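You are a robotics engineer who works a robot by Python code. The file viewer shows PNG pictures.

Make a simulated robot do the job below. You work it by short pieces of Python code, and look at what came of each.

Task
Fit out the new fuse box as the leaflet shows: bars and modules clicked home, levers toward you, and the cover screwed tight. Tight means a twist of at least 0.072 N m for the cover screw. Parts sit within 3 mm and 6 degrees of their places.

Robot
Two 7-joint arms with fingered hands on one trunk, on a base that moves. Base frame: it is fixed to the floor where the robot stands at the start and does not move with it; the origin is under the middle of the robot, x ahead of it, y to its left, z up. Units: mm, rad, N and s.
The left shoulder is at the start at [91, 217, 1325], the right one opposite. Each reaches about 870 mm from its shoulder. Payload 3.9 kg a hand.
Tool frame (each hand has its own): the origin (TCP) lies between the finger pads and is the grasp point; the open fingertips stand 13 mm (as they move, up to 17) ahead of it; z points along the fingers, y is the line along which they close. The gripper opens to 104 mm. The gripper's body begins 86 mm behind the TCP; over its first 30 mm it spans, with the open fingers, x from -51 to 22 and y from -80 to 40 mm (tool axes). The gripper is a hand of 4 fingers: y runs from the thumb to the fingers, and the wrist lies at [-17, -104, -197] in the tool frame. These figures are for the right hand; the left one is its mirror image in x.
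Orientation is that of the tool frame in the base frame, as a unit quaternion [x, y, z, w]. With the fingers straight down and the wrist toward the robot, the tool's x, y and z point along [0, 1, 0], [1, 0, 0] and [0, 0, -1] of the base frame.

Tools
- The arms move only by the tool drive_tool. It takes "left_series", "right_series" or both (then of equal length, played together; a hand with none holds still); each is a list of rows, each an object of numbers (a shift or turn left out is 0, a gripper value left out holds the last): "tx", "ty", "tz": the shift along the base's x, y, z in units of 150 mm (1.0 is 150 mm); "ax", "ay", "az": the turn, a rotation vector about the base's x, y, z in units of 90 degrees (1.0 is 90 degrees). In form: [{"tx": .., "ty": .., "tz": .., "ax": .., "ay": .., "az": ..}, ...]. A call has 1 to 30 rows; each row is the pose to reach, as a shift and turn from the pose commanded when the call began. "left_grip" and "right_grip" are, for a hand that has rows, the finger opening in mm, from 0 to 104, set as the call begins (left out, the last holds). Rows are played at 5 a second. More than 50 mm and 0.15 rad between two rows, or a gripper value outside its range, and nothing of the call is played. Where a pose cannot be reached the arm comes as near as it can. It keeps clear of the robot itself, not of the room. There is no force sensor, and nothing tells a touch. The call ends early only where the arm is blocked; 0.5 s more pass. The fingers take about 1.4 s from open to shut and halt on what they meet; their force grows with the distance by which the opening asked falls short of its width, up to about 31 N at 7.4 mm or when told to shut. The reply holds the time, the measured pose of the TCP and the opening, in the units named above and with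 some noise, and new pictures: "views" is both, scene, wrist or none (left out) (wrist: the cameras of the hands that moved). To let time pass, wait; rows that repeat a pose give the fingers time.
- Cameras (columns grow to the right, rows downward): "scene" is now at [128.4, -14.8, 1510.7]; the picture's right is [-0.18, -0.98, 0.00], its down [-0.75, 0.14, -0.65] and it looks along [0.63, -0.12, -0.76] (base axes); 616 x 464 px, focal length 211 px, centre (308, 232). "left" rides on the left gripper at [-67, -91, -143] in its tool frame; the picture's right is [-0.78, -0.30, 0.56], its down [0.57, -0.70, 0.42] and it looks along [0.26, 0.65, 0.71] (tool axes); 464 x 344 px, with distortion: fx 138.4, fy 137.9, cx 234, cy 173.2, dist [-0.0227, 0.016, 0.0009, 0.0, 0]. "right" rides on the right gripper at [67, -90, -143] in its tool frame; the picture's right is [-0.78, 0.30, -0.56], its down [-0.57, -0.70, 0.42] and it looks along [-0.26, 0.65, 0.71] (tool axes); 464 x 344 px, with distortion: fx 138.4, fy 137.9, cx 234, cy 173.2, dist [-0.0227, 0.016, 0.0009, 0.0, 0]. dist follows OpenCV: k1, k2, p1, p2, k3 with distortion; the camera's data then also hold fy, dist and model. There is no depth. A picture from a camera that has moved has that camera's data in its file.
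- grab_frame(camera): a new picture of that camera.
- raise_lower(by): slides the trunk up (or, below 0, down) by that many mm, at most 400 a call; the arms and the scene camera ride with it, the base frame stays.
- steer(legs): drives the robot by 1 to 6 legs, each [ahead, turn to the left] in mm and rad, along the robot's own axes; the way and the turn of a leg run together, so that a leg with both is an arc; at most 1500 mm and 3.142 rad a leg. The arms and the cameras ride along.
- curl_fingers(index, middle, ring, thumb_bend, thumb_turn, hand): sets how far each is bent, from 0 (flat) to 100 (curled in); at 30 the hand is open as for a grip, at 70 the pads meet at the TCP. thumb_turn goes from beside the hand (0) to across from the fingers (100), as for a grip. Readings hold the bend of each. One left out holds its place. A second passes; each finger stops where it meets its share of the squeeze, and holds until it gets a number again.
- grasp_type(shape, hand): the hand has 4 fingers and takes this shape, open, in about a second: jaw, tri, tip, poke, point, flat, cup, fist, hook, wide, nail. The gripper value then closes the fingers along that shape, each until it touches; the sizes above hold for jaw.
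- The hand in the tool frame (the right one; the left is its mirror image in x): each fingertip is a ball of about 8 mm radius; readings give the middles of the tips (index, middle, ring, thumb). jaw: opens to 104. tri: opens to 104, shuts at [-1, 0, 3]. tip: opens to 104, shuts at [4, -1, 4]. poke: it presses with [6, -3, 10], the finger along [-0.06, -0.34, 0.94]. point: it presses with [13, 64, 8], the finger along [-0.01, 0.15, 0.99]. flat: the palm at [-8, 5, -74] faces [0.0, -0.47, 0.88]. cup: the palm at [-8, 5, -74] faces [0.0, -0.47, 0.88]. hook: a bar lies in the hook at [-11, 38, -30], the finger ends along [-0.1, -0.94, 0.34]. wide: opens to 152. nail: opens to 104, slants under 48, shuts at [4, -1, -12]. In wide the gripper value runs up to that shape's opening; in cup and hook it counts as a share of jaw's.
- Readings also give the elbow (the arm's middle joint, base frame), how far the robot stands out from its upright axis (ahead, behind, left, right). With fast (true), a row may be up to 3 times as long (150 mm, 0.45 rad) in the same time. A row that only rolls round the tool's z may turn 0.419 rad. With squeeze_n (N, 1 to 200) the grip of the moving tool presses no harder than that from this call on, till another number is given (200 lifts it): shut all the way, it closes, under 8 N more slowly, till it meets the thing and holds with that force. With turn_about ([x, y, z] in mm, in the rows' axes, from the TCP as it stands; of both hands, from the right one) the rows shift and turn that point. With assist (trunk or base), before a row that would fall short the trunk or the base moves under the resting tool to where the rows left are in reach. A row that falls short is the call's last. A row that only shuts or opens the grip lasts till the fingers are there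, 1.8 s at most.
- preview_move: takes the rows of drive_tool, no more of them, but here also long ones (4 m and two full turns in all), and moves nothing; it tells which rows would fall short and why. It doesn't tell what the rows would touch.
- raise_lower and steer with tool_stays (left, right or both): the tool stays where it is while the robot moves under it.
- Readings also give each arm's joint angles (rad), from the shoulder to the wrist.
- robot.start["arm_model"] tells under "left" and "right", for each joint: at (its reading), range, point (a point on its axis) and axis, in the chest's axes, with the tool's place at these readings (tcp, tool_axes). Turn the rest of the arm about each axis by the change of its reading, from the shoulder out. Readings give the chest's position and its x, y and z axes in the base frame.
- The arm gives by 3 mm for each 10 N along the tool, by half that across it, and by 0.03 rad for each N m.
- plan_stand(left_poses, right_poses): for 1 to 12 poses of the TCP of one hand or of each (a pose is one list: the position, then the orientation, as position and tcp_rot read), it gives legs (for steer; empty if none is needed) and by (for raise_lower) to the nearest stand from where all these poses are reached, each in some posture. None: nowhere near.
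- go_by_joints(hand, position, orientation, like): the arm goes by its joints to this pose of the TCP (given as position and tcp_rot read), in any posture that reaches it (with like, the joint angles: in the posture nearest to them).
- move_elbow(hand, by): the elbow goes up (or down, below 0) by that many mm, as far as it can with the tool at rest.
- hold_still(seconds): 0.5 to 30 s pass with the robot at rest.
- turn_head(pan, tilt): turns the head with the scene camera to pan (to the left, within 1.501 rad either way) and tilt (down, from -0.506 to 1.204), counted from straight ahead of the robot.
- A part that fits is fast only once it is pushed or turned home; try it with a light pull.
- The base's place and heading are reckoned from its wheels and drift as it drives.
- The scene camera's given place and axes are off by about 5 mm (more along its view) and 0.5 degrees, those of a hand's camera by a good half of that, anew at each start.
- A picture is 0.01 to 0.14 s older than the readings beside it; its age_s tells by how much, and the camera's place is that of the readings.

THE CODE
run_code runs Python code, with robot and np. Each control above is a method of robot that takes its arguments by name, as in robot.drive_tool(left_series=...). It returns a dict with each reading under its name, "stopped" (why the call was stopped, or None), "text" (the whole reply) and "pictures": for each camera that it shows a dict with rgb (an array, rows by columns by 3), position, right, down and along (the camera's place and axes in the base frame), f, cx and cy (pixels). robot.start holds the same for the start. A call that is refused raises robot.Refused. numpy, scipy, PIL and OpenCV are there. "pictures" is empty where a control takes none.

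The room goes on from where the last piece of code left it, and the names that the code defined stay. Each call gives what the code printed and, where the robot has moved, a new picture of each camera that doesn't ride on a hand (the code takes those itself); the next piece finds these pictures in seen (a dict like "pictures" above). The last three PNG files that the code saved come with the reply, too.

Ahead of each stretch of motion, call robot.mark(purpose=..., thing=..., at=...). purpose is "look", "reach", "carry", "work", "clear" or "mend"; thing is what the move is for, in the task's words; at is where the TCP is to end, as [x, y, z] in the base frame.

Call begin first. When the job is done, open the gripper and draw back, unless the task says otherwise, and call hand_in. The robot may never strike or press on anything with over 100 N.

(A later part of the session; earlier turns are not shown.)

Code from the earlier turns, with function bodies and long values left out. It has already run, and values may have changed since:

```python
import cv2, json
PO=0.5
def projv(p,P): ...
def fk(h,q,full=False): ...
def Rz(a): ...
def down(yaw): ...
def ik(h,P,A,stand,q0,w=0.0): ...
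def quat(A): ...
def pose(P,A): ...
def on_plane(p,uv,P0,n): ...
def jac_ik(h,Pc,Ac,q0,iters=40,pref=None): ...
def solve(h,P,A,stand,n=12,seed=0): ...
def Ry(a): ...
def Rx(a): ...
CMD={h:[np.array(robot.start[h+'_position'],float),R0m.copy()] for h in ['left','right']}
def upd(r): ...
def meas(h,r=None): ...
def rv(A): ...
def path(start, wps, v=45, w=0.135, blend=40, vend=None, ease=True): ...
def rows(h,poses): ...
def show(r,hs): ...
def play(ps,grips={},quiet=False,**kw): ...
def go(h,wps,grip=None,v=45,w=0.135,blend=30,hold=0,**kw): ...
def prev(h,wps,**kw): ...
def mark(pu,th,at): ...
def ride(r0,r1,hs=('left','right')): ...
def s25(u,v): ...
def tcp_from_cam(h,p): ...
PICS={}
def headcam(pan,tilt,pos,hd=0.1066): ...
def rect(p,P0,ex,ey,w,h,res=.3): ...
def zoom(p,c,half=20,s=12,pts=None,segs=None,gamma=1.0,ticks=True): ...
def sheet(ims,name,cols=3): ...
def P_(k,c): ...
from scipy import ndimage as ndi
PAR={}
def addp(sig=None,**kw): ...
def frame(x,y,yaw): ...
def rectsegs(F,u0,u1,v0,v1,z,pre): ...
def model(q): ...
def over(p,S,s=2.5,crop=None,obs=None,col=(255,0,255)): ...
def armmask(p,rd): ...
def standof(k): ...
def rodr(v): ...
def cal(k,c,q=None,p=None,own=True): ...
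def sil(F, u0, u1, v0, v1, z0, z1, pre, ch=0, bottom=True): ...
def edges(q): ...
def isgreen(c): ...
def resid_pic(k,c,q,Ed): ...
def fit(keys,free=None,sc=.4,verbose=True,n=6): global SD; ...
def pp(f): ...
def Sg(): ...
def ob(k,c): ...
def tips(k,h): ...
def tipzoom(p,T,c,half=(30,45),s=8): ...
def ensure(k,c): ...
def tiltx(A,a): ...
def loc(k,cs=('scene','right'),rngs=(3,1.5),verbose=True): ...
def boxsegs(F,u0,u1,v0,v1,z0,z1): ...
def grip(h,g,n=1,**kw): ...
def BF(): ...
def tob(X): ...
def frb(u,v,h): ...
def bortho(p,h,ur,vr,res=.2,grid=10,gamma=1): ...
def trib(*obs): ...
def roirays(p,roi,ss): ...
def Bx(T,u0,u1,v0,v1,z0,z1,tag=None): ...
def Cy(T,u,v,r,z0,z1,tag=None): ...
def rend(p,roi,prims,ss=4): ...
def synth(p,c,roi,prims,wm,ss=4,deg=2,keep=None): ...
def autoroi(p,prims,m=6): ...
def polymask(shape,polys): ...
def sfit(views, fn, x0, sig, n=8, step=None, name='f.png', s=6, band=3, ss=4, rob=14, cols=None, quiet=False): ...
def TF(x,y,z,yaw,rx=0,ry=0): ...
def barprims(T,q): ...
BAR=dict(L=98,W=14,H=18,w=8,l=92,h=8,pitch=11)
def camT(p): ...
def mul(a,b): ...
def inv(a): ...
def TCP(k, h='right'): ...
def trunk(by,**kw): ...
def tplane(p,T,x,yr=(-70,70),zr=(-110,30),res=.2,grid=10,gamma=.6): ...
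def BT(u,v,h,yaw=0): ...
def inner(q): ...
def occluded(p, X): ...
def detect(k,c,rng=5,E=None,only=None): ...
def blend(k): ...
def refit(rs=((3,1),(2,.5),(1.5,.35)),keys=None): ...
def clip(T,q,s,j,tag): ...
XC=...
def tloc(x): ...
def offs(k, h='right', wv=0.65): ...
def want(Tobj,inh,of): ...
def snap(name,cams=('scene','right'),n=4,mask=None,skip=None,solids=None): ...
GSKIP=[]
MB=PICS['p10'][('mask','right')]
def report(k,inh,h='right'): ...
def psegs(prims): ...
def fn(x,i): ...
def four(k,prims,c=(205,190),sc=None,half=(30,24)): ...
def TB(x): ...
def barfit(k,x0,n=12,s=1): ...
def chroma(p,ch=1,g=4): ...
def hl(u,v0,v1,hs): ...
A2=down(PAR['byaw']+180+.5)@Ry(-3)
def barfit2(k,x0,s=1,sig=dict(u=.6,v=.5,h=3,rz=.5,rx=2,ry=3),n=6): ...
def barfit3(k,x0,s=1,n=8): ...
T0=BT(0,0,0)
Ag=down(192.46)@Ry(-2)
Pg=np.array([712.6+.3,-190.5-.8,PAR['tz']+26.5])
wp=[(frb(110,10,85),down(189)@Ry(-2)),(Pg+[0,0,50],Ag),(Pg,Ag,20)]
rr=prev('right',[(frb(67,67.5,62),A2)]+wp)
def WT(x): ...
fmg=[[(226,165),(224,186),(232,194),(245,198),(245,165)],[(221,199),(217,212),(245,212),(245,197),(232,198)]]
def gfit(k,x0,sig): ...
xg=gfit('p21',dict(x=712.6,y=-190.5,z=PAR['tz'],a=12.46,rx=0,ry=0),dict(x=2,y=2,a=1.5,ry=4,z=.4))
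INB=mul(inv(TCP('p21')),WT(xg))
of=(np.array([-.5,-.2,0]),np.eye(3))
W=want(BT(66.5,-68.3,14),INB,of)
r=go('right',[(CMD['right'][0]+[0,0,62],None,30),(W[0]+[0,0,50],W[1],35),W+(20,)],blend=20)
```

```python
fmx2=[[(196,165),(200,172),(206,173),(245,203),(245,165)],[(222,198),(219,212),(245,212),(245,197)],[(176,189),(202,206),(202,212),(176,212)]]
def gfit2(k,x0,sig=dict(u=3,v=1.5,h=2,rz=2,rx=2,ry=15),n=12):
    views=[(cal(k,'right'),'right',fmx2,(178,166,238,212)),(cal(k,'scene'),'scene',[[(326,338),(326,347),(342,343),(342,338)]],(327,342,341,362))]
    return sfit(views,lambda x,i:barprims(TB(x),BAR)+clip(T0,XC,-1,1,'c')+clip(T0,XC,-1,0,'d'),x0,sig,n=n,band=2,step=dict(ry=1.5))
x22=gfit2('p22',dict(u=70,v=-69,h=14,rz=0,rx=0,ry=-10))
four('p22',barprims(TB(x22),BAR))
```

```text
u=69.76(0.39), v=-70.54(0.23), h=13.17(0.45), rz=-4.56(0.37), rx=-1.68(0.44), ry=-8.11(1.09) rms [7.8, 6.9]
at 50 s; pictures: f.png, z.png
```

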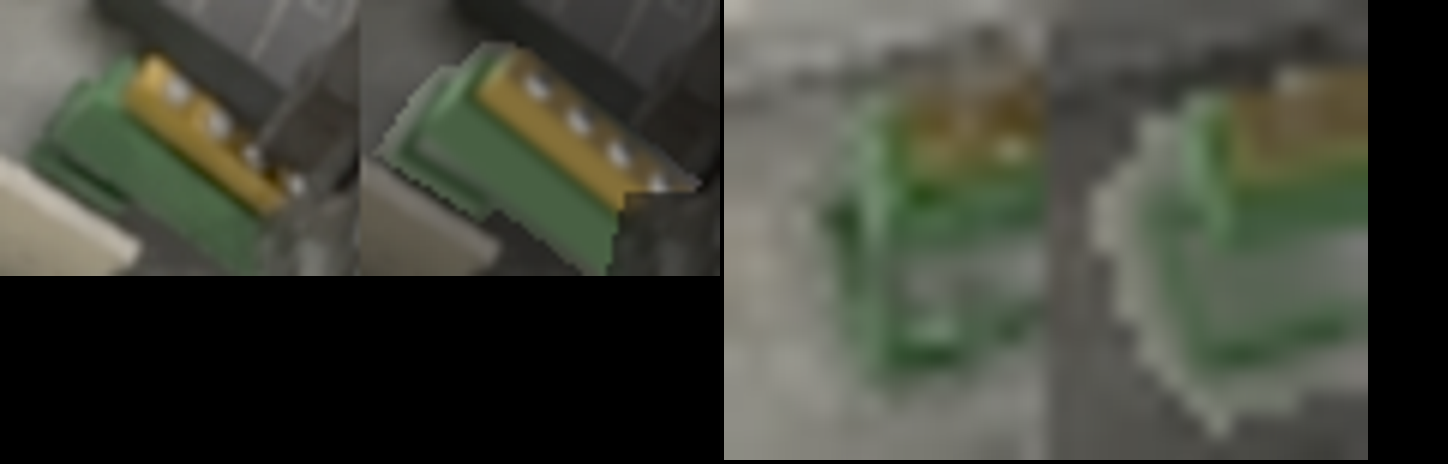

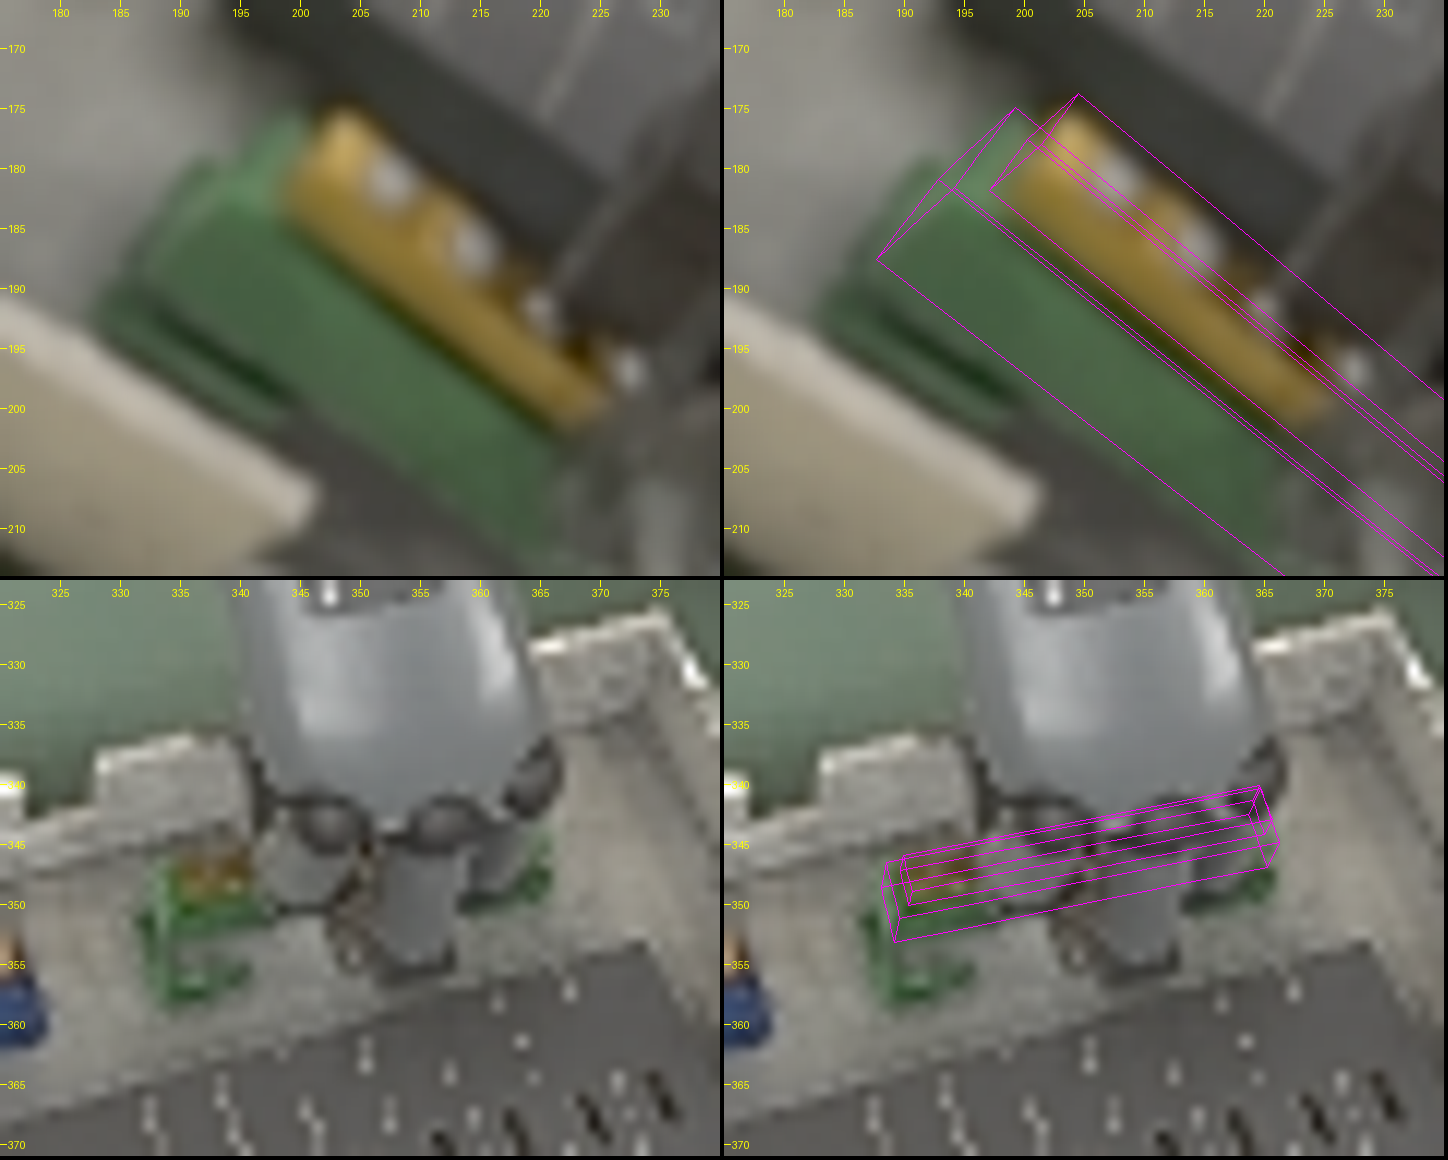

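```python
def sigimg(p,kind):
    a=p['rgb'].astype(np.float32)
    return {'gr':a[...,1]-a[...,0],'green':a[...,1]-(a[...,0]+a[...,2])/2,'yel':a[...,0]-a[...,2],'lum':a.mean(2),'r':a[...,0],'blue':a[...,2]-a[...,0]}[kind]
def lineedge(p,a,b,kind,sign,rng=2.5,n=None):
    # subpixel edge near the pixel line a-b; the normal is the direction turned a quarter clockwise on screen
    a=np.array(a,float);b=np.array(b,float);T=(b-a)/np.linalg.norm(b-a);N=np.array([-T[1],T[0]]);n=n or int(np.linalg.norm(b-a))
    uv=a+np.linspace(0,1,n)[:,None]*(b-a);o=np.arange(-rng-3,rng+3.01,.1);g=(uv[:,None]+o[None,:,None]*N-PO).astype(np.float32)
    pr=cv2.remap(sigimg(p,kind),g[...,0],g[...,1],cv2.INTER_CUBIC);gr=sign*ndi.gaussian_filter1d(pr,6,axis=1,order=1)*(np.abs(o)<=rng)
    d=o[gr.argmax(1)];t=np.linspace(0,1,n);c=np.polyfit(t,d,1);res=d-np.polyval(c,t);k=np.abs(res)<=max(.15,2*np.std(res));c=np.polyfit(t[k],d[k],1)
    return a+c[1]*N,b+(c[0]+c[1])*N,round(float(np.std(res)),2)
for k in['p20','p21','p22']:
    p=PICS[k]['right']
    print(k,'brass/green',lineedge(p,(201,186.5),(219,200),'gr',1),'bottom',lineedge(p,(202,200),(215,209.5),'green',-1),'top',lineedge(p,(205,176.5),(217,185),'yel',1),'end',lineedge(p,(198.5,182),(202,177),'gr',-1,n=6))
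def chim(p,kind,g=4):
    o=dict(p);o['rgb']=np.repeat(np.clip(80+g*sigimg(p,kind),0,255).astype(np.uint8)[...,None],3,2);return o
sheet([zoom(chim(PICS[k]['right'],'green'),(207,192),(30,24),12) for k in['p21','p22']]+[zoom(chim(cal('p22','scene'),'green'),(340,352),(15,12),24,segs=psegs(barprims(TB(dict(u=70.4,v=-69.3,h=14.6,rz=0,rx=0,ry=-9.4)),BAR))),zoom(chim(cal('p22','scene'),'yel',2),(340,352),(15,12),24,segs=psegs(barprims(TB(dict(u=70.4,v=-69.3,h=14.6,rz=0,rx=0,ry=-9.4)),BAR)))],'z.png',2)
```

```text
p20 brass/green (array([201.39, 185.97]), array([219.36, 199.51]), 0.53) bottom (array([202.98, 198.66]), array([216.51, 207.43]), 0.16) top (array([205.27, 176.11]), array([216.22, 186.1 ]), 0.67) end (array([198.97, 182.33]), array([201.86, 176.9 ]), 0.09)
p21 brass/green (array([201.04, 186.44]), array([218.56, 200.59]), 1.23) bottom (array([202.43, 199.41]), array([215.93, 208.22]), 0.3) top (array([204.2 , 177.63]), array([216.32, 185.96]), 0.25) end (array([198.67, 182.12]), array([202.43, 177.3 ]), 0.09)
p22 brass/green (array([201.28, 186.13]), array([218.97, 200.04]), 0.15) bottom (array([201.88, 200.16]), array([214.94, 209.58]), 0.16) top (array([204.94, 176.58]), array([216.18, 186.15]), 1.05) end (array([198.11, 181.72]), array([201.96, 176.97]), 0.12)
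at 50 s; pictures: z.png
```

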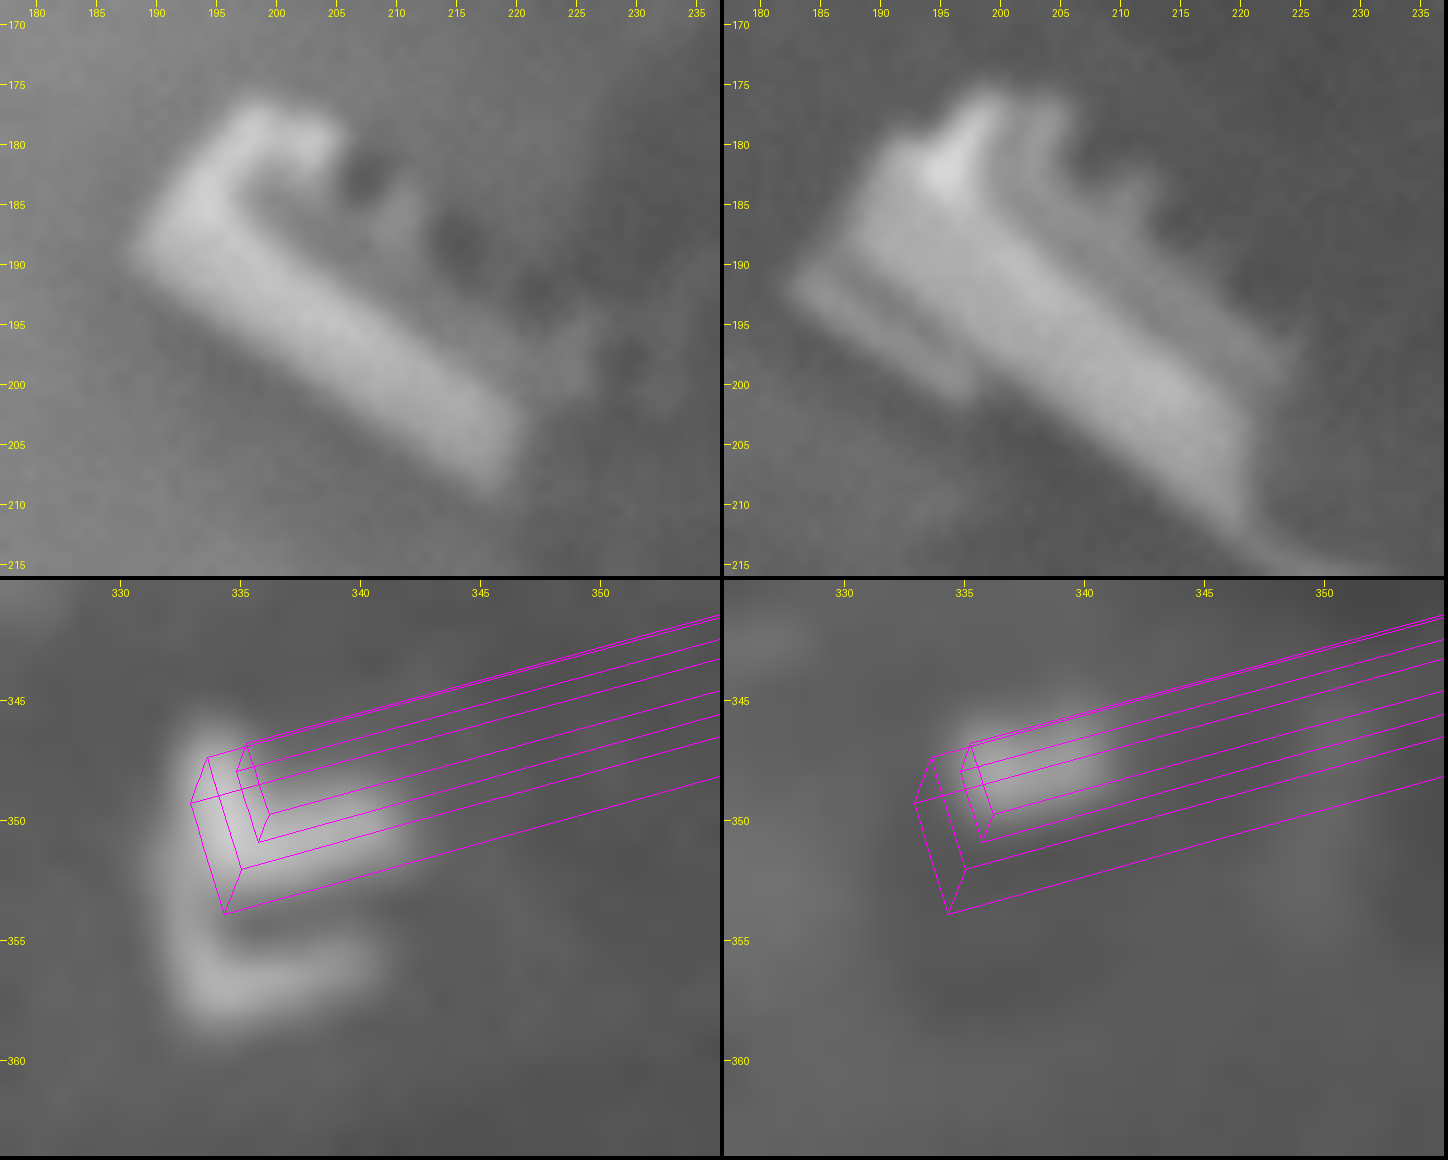

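```python
INB=mul(inv(TCP('p22')),TB(dict(u=70.6,v=-69.5,h=14.4,rz=-2.7,rx=-.3,ry=-9)));of=offs('p22');print(of[0],INB[0])
def Wb(h,u=66.8,v=-68.3,ry=-9): return want(TB(dict(u=u,v=v,h=h,rz=0,rx=0,ry=ry)),INB,of)
mark('work','green bar',Wb(4.3)[0])
r=go('right',[Wb(13.5)+(4,),Wb(5)+(4,)],blend=10,w=.04);print(r['right_fingertips'])
d=snap('p23',mask=MB);loc('p23');report('p23',INB)
four('p23',barprims(BT(66.5,-68.3,4.3),BAR))
```

```text
[ 0.74 -0.73  0.89] [-0.57 -3.91 27.08]
right t 51.6 pos [ 617.2 -170.   873.9] err [0.83 1.37 2.88] roterr [ 0.01 -0.28  0.2 ] grip 3.2 q [0.911, 0.993, -1.278, 1.726, 1.733, -1.644, -2.323] elb [490.0, -375.4, 1217.9]
[[7.2, 9.2, 3.8], [-10.4, 8.2, 3.4], [-30.2, -4.5, -64.0], [-0.7, -10.1, 2.2]]
('p23', 'scene') 703 med 0.09 [-0.01  0.09  0.28] [ 0.02 -0.01  0.  ]
('p23', 'right') 204 med 0.08 [-0.48 -0.7  -0.57] [ 0.07 -0.    0.07]
cam obj in box [ 66.96 -67.89   7.33] [ 0.18 -9.25  0.12]
read obj in box [ 67.28 -66.1    7.03] [ 0.23 -9.36  0.14]
at 52 s; pictures: scene, z.png
```

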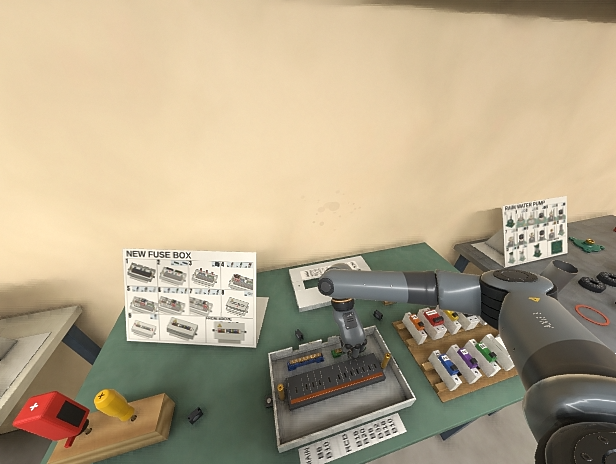

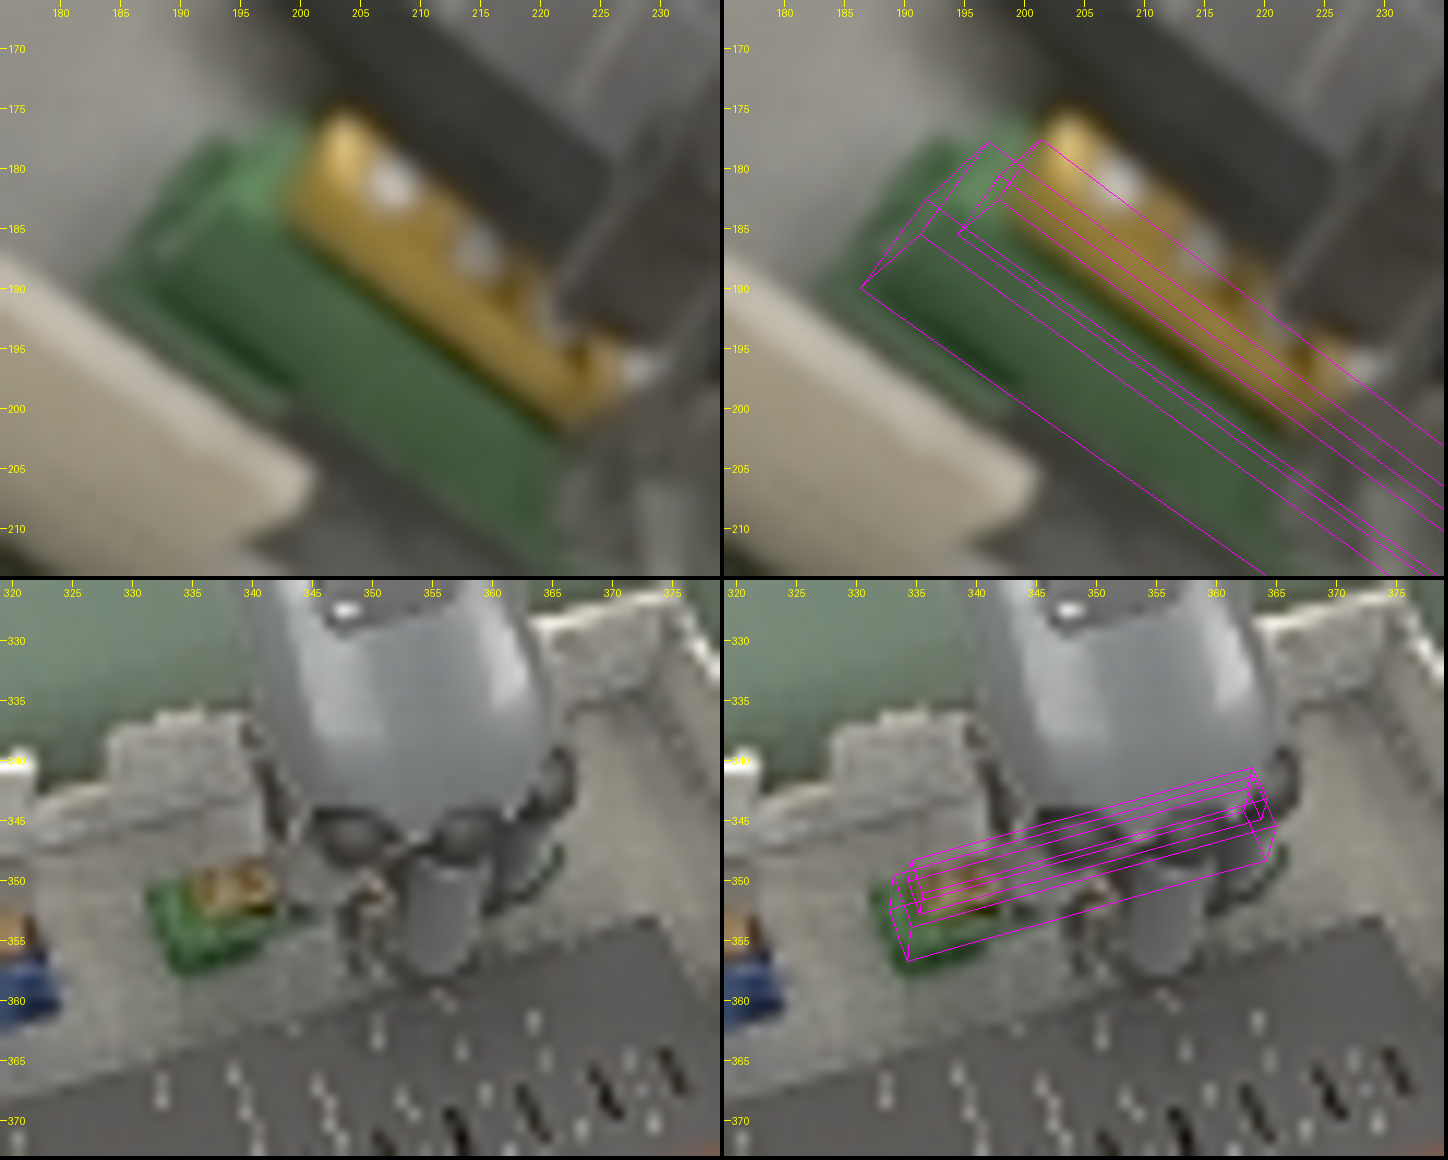

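```python
U=Rz(PAR['byaw'])[:,0];Vv=Rz(PAR['byaw'])[:,1];Z=np.array([0,0,1.])
c0=CMD['right'][0].copy()
r=go('right',[(c0+3.6*U-1*Z-.4*Vv,None,3),(c0+4*U-9*Z-.4*Vv,None,3)],blend=8,hold=1);print(r['right_fingertips'])
d=snap('p24',mask=MB);loc('p24');print(tob(TCP('p24')[0]))
zp=zoom(cal('p24','right'),(205,190),(30,24),12,segs=psegs(barprims(BT(66.5,-68.3,4.3),BAR)),gamma=.7)
r=go('right',[(c0+3.6*U+3*Z-.4*Vv,None,5)],blend=8,hold=1);print(r['right_fingertips'])
d=snap('p25',mask=MB);loc('p25');print(tob(TCP('p25')[0]))
zq=zoom(cal('p25','right'),(205,190),(30,24),12,segs=psegs(barprims(BT(66.5,-68.3,4.3),BAR)),gamma=.7)
sheet([zp,zq,zoom(cal('p25','right'),(205,190),(30,24),12,gamma=.7),zoom(cal('p25','scene'),frb(66,-30,15),(30,24),12,segs=psegs(barprims(BT(66.5,-68.3,4.3),BAR)+barprims(BT(66.5,68.7,4.3),BAR)),gamma=.7)],'z.png',2)
```

```text
right t 52.9 pos [ 618.2 -171.5  872.6] err [-2.19 -0.17 10.58] roterr [ 0.08 -0.2   0.29] grip 3.2 q [0.913, 0.979, -1.276, 1.7, 1.733, -1.651, -2.339] elb [493.6, -371.5, 1215.8]
[[7.2, 8.9, 3.8], [-11.5, 7.7, 3.7], [-30.2, -4.5, -64.0], [-0.1, -10.9, 1.9]]
('p24', 'scene') 699 med 0.10 [ 0.06 -0.05  0.22] [ 0.01 -0.01  0.01]
('p24', 'right') 204 med 0.09 [-0.16 -0.57 -0.86] [0.09 0.01 0.06]
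[ 64.22 -69.56  33.5 ]
right t 54.0 pos [ 618.2 -170.5  875.1] err [-1.8   0.87  1.08] roterr [0.13 0.21 0.3 ] grip 2.1 q [0.92, 0.986, -1.288, 1.712, 1.74, -1.642, -2.332] elb [492.6, -372.3, 1218.3]
[[8.3, 8.5, 3.6], [-11.4, 7.5, 4.5], [-30.2, -4.5, -64.0], [-0.2, -9.4, 2.0]]
('p25', 'scene') 700 med 0.09 [ 0.06 -0.01  0.23] [ 0.01 -0.01  0.01]
('p25', 'right') 204 med 0.08 [-0.71  0.08 -1.13] [ 0.03 -0.03  0.05]
[ 63.82 -69.61  34.8 ]
at 54 s; pictures: scene, z.png
```

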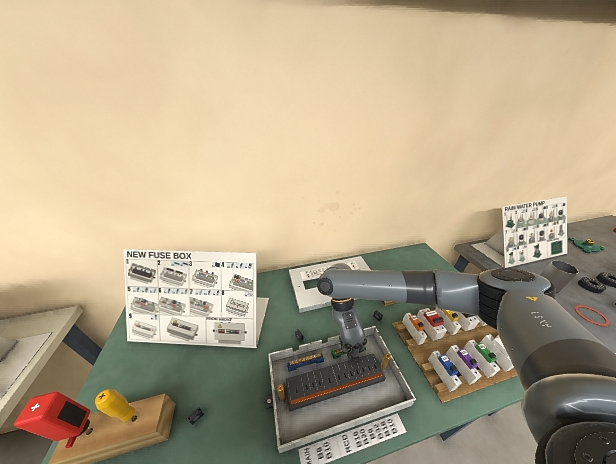

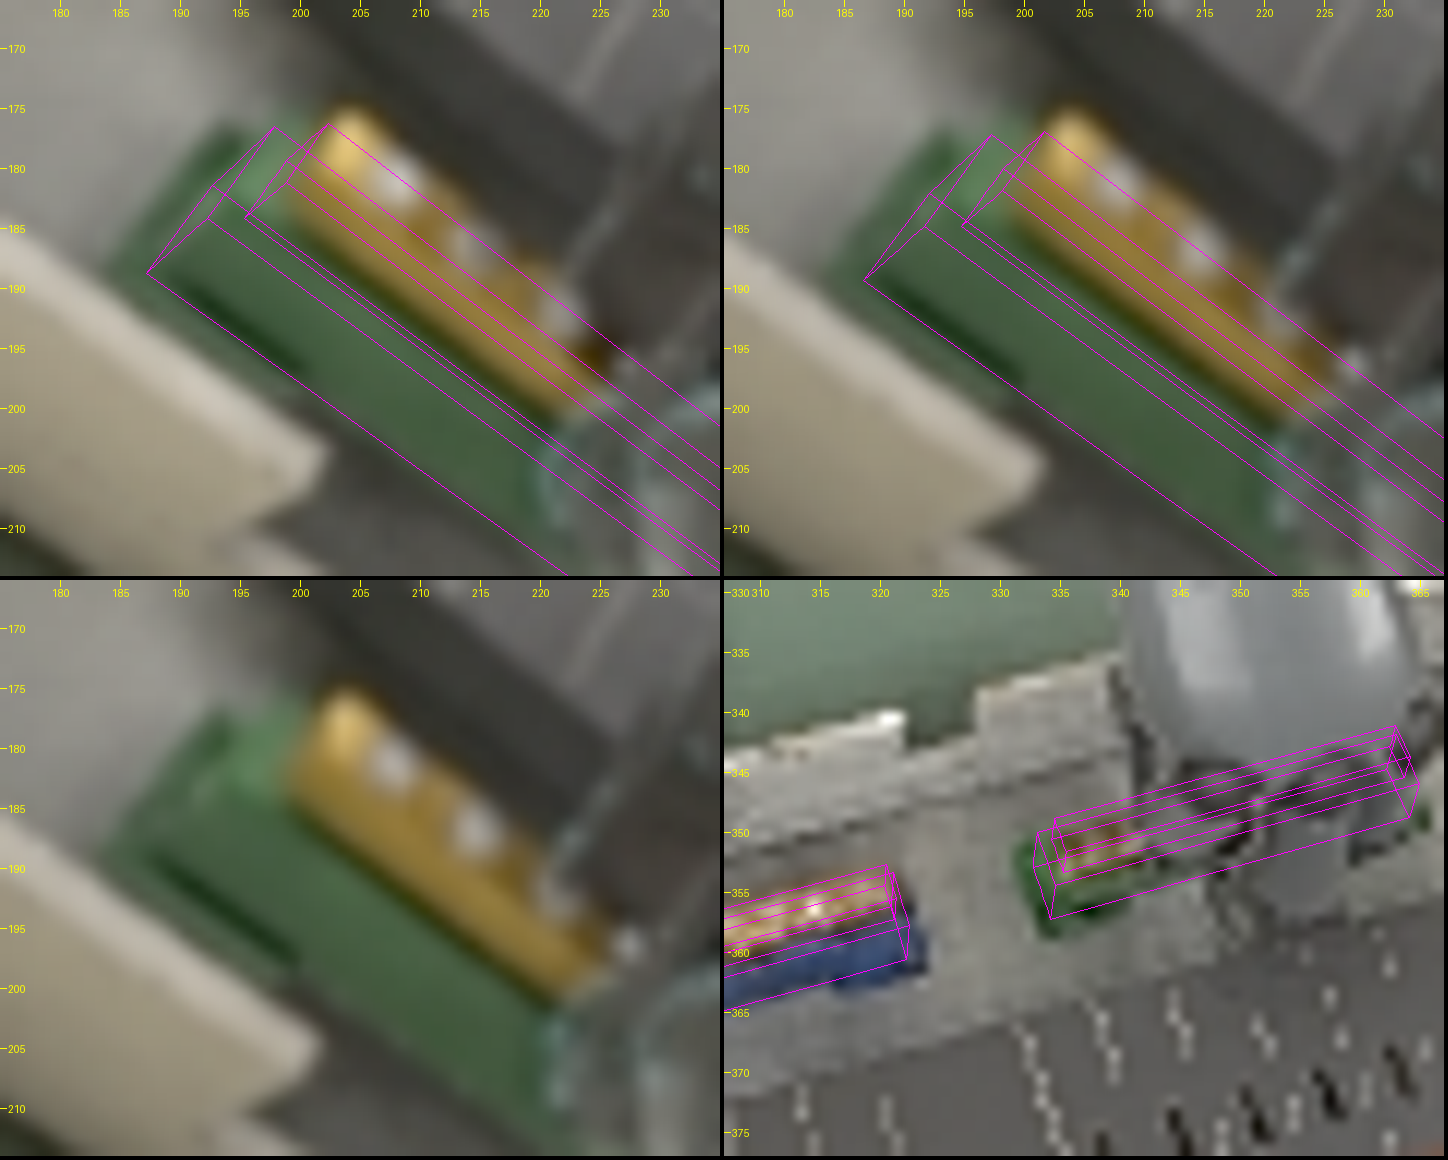

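```python
mark('mend','green bar',CMD['right'][0])
c1=CMD['right'][0].copy()
r=go('right',[(c1-.6*U-.5*Z,down(PAR['byaw']+180+.5)@Ry(-2),3)],grip=15,blend=4,hold=2);print(r['right_fingertips'])
d=snap('p26',mask=MB);loc('p26');print(tob(TCP('p26')[0]))
four('p26',barprims(BT(66.5,-68.3,4.3),BAR))
```

```text
right t 55.0 pos [ 618.9 -171.2  873. ] err [-0.5   0.24 -0.52] roterr [-0.05 -0.12 -0.03] grip 14.5 q [0.916, 0.981, -1.285, 1.695, 1.754, -1.642, -2.311] elb [491.4, -371.9, 1216.8]
[[8.5, 14.7, 4.0], [-11.4, 15.7, 4.0], [-30.0, -6.9, -60.9], [-0.2, -14.7, 1.3]]
('p26', 'scene') 712 med 0.09 [-0.03 -0.02  0.26] [ 0.01 -0.    0.  ]
('p26', 'right') 182 med 0.06 [ 0.3  -1.11 -0.61] [ 0.14 -0.01  0.02]
[ 64.08 -69.8   33.82]
at 55 s; pictures: scene, z.png
```

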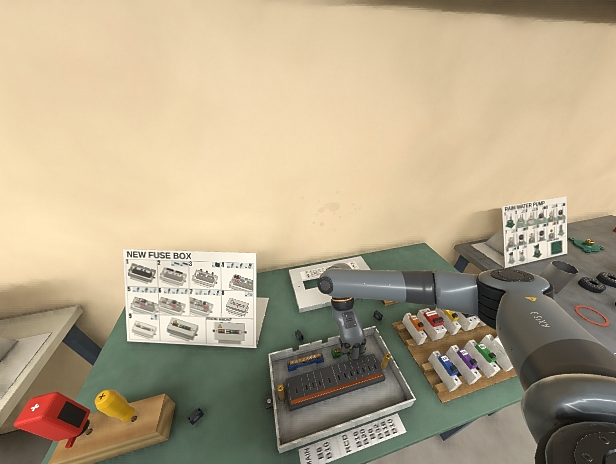

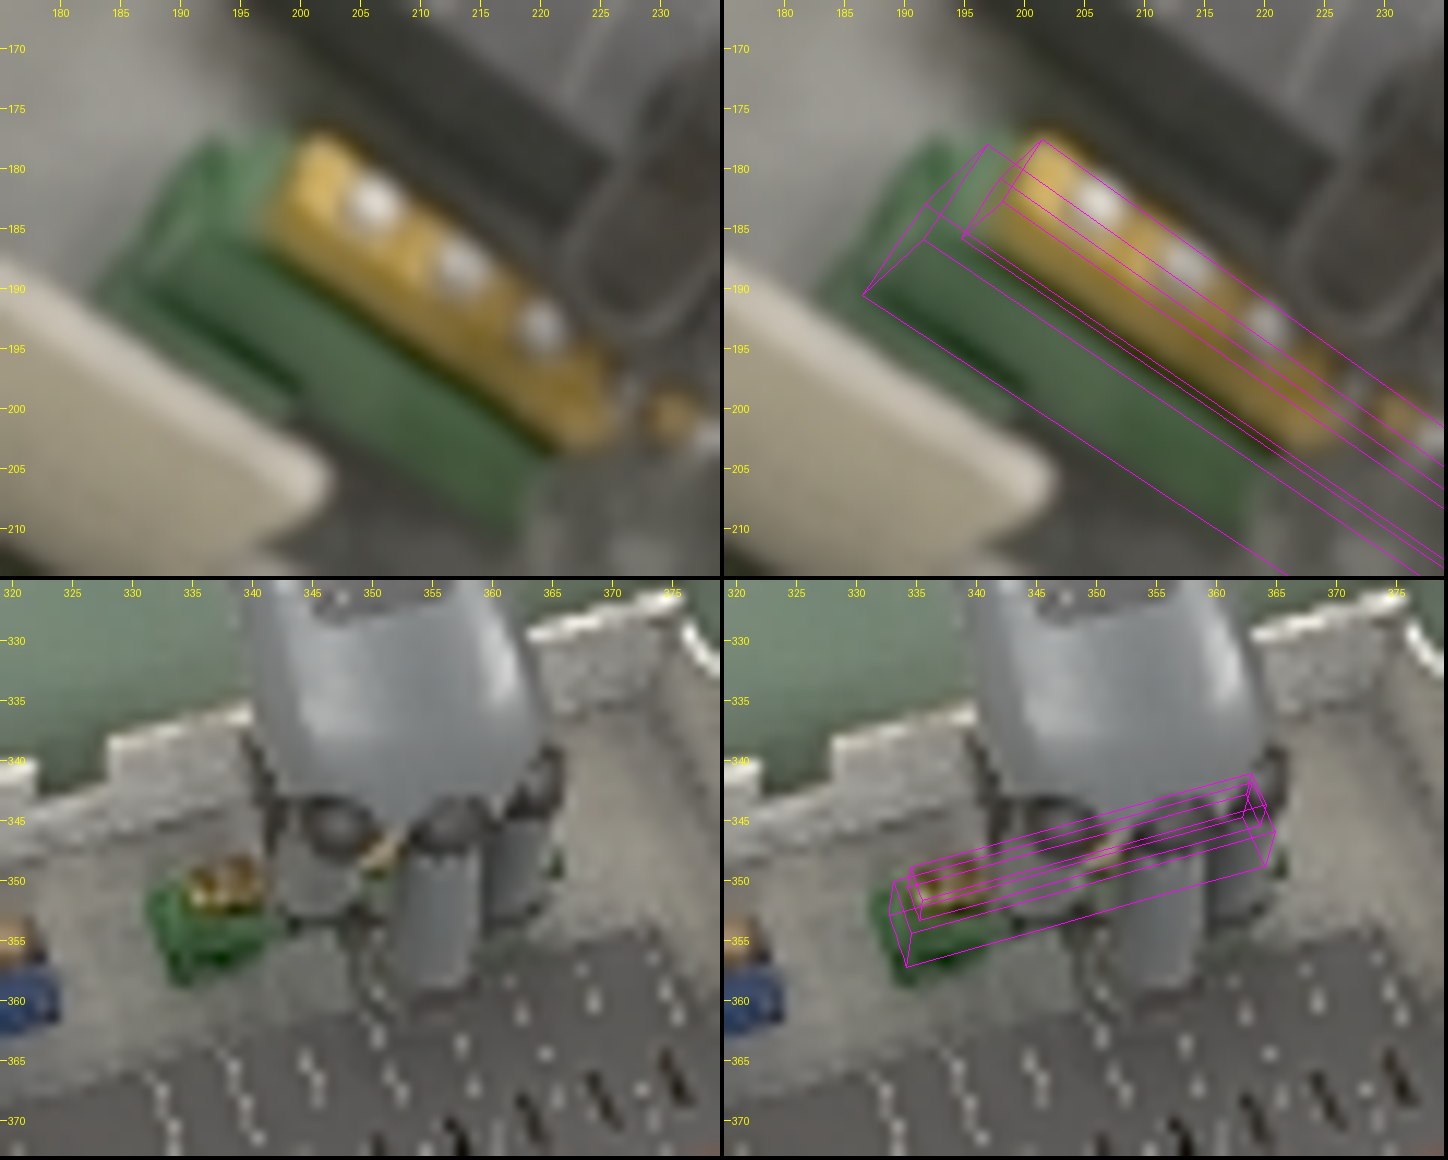

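```python
def screwh(k,uv): return [tob(on_plane(cal(k,'right'),x,frb(66.5,0,0),U)) for x in uv]
print(screwh('p26',[(206.3,182.7),(213.4,188),(220.3,193.2)]))
print(screwh('p17',[(207.5,178.7),(215,184.3),(222.2,189.8)]),screwh('p19',[(205.3,182),(212.5,187.4),(219.7,192.7)]))
mark('work','green bar',frb(66.3,-69.5,31))
c2=CMD['right'][0]+1.3*U-2*Z
r=go('right',[(c2,None,3)],blend=4)
r=grip('right',0,squeeze_n=200);print(r['right_fingertips'])
r=go('right',[(c2-9*Z,None,3)],blend=5,hold=1);print(r['right_fingertips'])
d=snap('p27',mask=MB);loc('p27');print(tob(TCP('p27')[0]))
zp=zoom(cal('p27','right'),(205,190),(30,24),12,segs=psegs(barprims(BT(66.5,-68.3,4.3),BAR)),gamma=.7)
r=go('right',[(c2+3.5*Z,None,5)],blend=5,hold=1);print(r['right_fingertips'])
d=snap('p28',mask=MB);loc('p28');print(tob(TCP('p28')[0]))
zq=zoom(cal('p28','right'),(205,190),(30,24),12,segs=psegs(barprims(BT(66.5,-68.3,4.3),BAR)),gamma=.7)
sheet([zp,zq,zoom(cal('p27','right'),(205,190),(30,24),12,gamma=.7),zoom(cal('p28','right'),(205,190),(30,24),12,gamma=.7)],'z.png',2)
```

```text
[array([  66.5 , -107.55,   35.62]), array([ 66.5 , -96.96,  35.19]), array([ 66.5 , -86.2 ,  34.66])]
[array([66.5 , 28.53, 37.36]), array([66.5 , 39.7 , 37.26]), array([66.5 , 51.01, 36.95])] [array([66.5 , 29.39, 34.82]), array([66.5 , 40.36, 34.49]), array([66.5 , 51.67, 34.31])]
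right t 55.6 pos [ 619.2 -171.3  872.8] err [-1.49 -0.01  1.28] roterr [-0.2  -0.29  0.05] grip 13.1 q [0.916, 0.979, -1.285, 1.691, 1.751, -1.641, -2.313] elb [491.4, -371.9, 1216.8]
right t 56.7 pos [ 620.1 -171.5  872.4] err [-0.59 -0.21  0.88] roterr [-0.12 -0.21  0.05] grip 5.7 q [0.918, 0.976, -1.283, 1.684, 1.752, -1.644, -2.314] elb [493.7, -370.4, 1217.8]
[[8.2, 10.8, 4.1], [-9.9, 10.4, 4.1], [-30.0, -7.4, -56.0], [0.4, -12.6, 2.8]]
right t 57.8 pos [ 620.4 -170.7  870.8] err [-0.29  0.59  8.28] roterr [-0.1  -0.53  0.04] grip 6.5 q [0.915, 0.967, -1.283, 1.672, 1.747, -1.642, -2.321] elb [495.5, -369.8, 1217.3]
[[8.2, 10.8, 4.1], [-10.1, 10.4, 4.1], [-30.1, -5.8, -57.2], [0.2, -11.1, 2.5]]
('p27', 'scene') 701 med 0.10 [-0.06 -0.12  0.15] [ 0.01 -0.    0.  ]
('p27', 'right') 184 med 0.06 [-0.45 -1.25 -1.41] [0.07 0.02 0.02]
[ 66.49 -70.03  31.73]
right t 59.1 pos [ 621.  -170.8  874.6] err [ 0.31  0.49 -0.42] roterr [-0.13 -0.05  0.05] grip 3.4 q [0.916, 0.977, -1.278, 1.688, 1.754, -1.649, -2.313] elb [490.0, -371.5, 1217.9]
[[8.3, 10.4, 3.7], [-10.6, 8.7, 4.1], [-30.1, -5.8, -57.2], [0.2, -11.1, 2.5]]
('p28', 'scene') 720 med 0.09 [ 0.03 -0.07  0.28] [ 0.01 -0.    0.  ]
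('p28', 'right') 181 med 0.06 [-0.41 -0.79 -0.47] [ 0.05 -0.02  0.  ]
[ 66.48 -70.04  34.53]
at 59 s; pictures: scene, z.png
```

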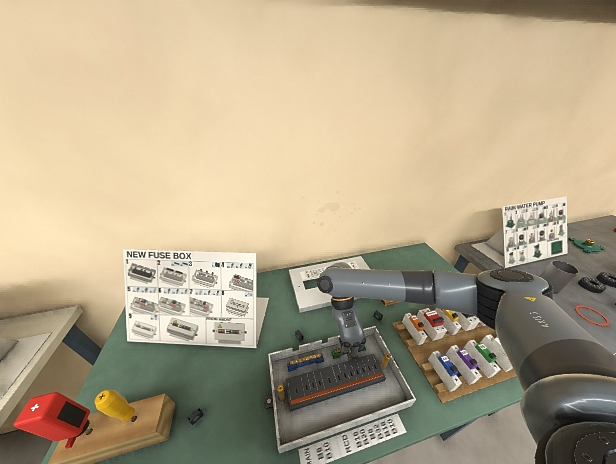

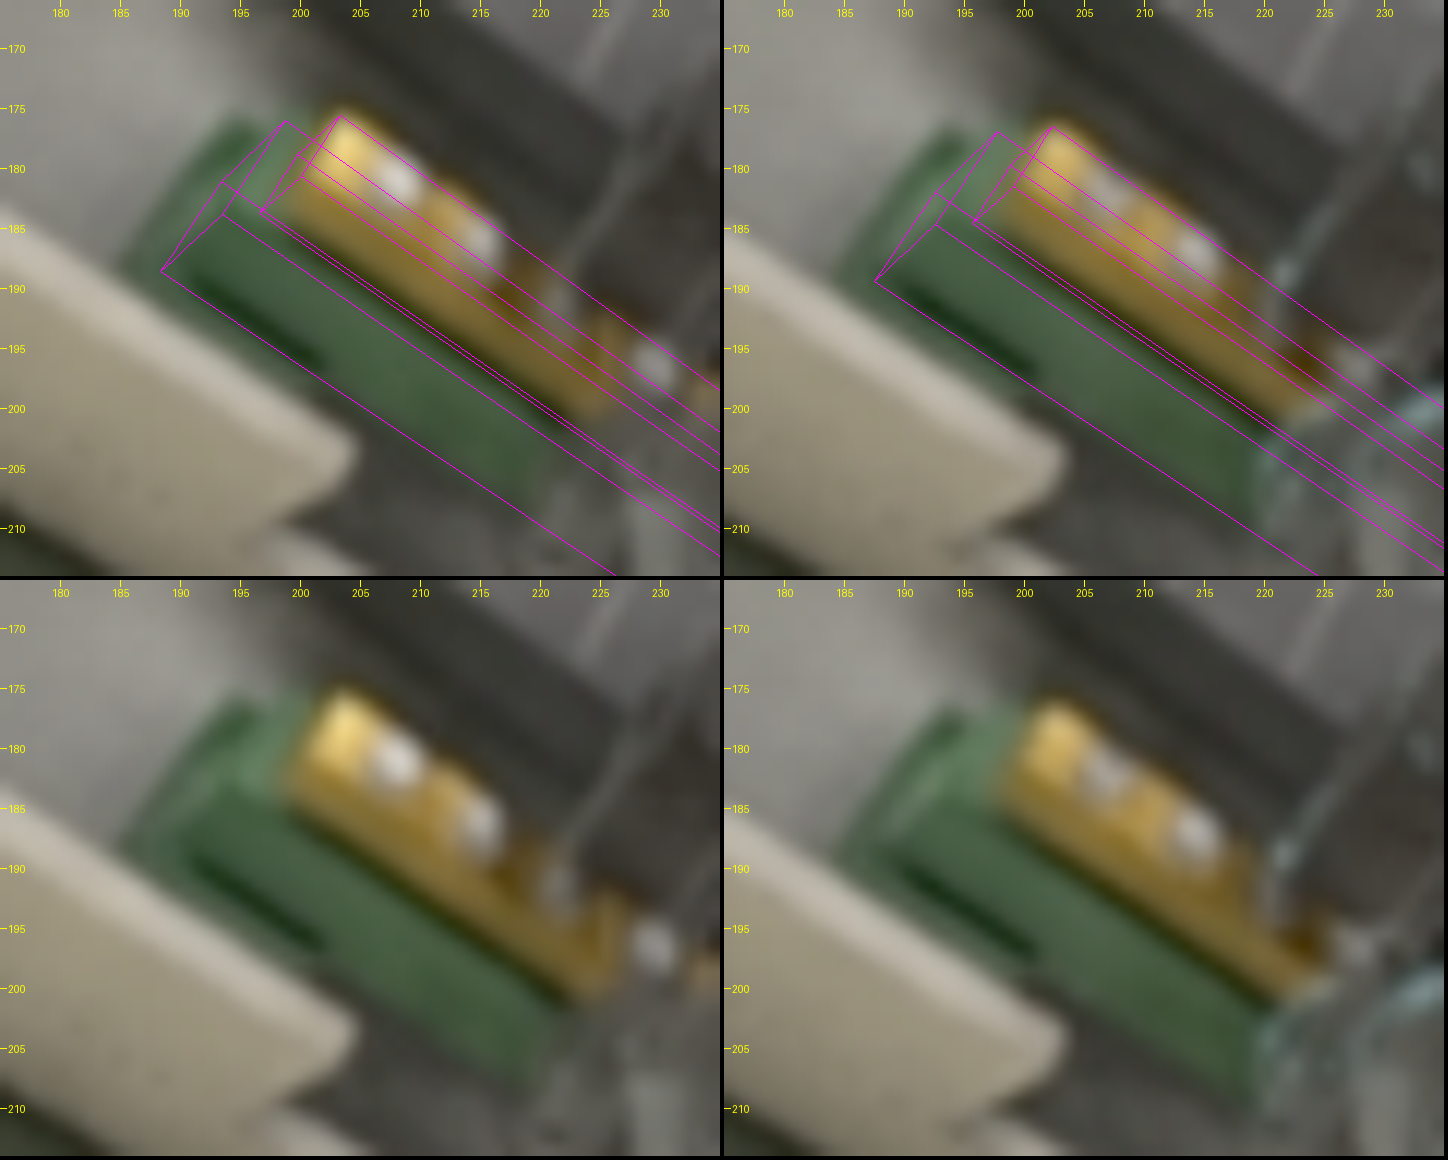

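```python
mark('work','green bar',c2+9*Z)
r=go('right',[(c2+9*Z,None,5)],blend=5);print(r['right_fingertips'])
d=snap('p29',mask=MB);loc('p29');print(tob(TCP('p29')[0]))
four('p29',barprims(BT(66.5,-68.3,4.3),BAR))
GBp=(688,-24,850);GCp=(728,-312,850);GAp=(525,252,850)
sheet([zoom(cal('p10','right'),GBp,(24,24),10,gamma=.5),zoom(cal('p19','right'),GBp,(24,24),10,gamma=.5),zoom(cal('p4','right'),GBp,(24,24),10,gamma=.5),zoom(cal('p20','right'),GCp,(24,24),10,gamma=.5),zoom(cal('p29','right'),GCp,(24,24),10,gamma=.5),zoom(cal('p4','right'),GAp,(24,24),10,gamma=.5)],'g.png',3)
```

```text
right t 60.0 pos [ 621.6 -171.7  879.8] err [ 0.91 -0.41 -0.72] roterr [-0.12 -0.21  0.05] grip 1.4 q [0.922, 0.986, -1.271, 1.7, 1.761, -1.656, -2.307] elb [490.8, -374.7, 1221.6]
[[7.9, 8.9, 3.3], [-10.6, 8.7, 4.1], [-29.9, -5.9, -60.1], [0.3, -9.2, 2.8]]
('p29', 'scene') 704 med 0.09 [0.13 0.   0.07] [ 0.02 -0.01  0.  ]
('p29', 'right') 180 med 0.05 [-0.02 -0.58 -0.82] [ 0.04  0.03 -0.02]
[ 66.1  -69.82  40.83]
at 60 s; pictures: scene, z.png, g.png
```

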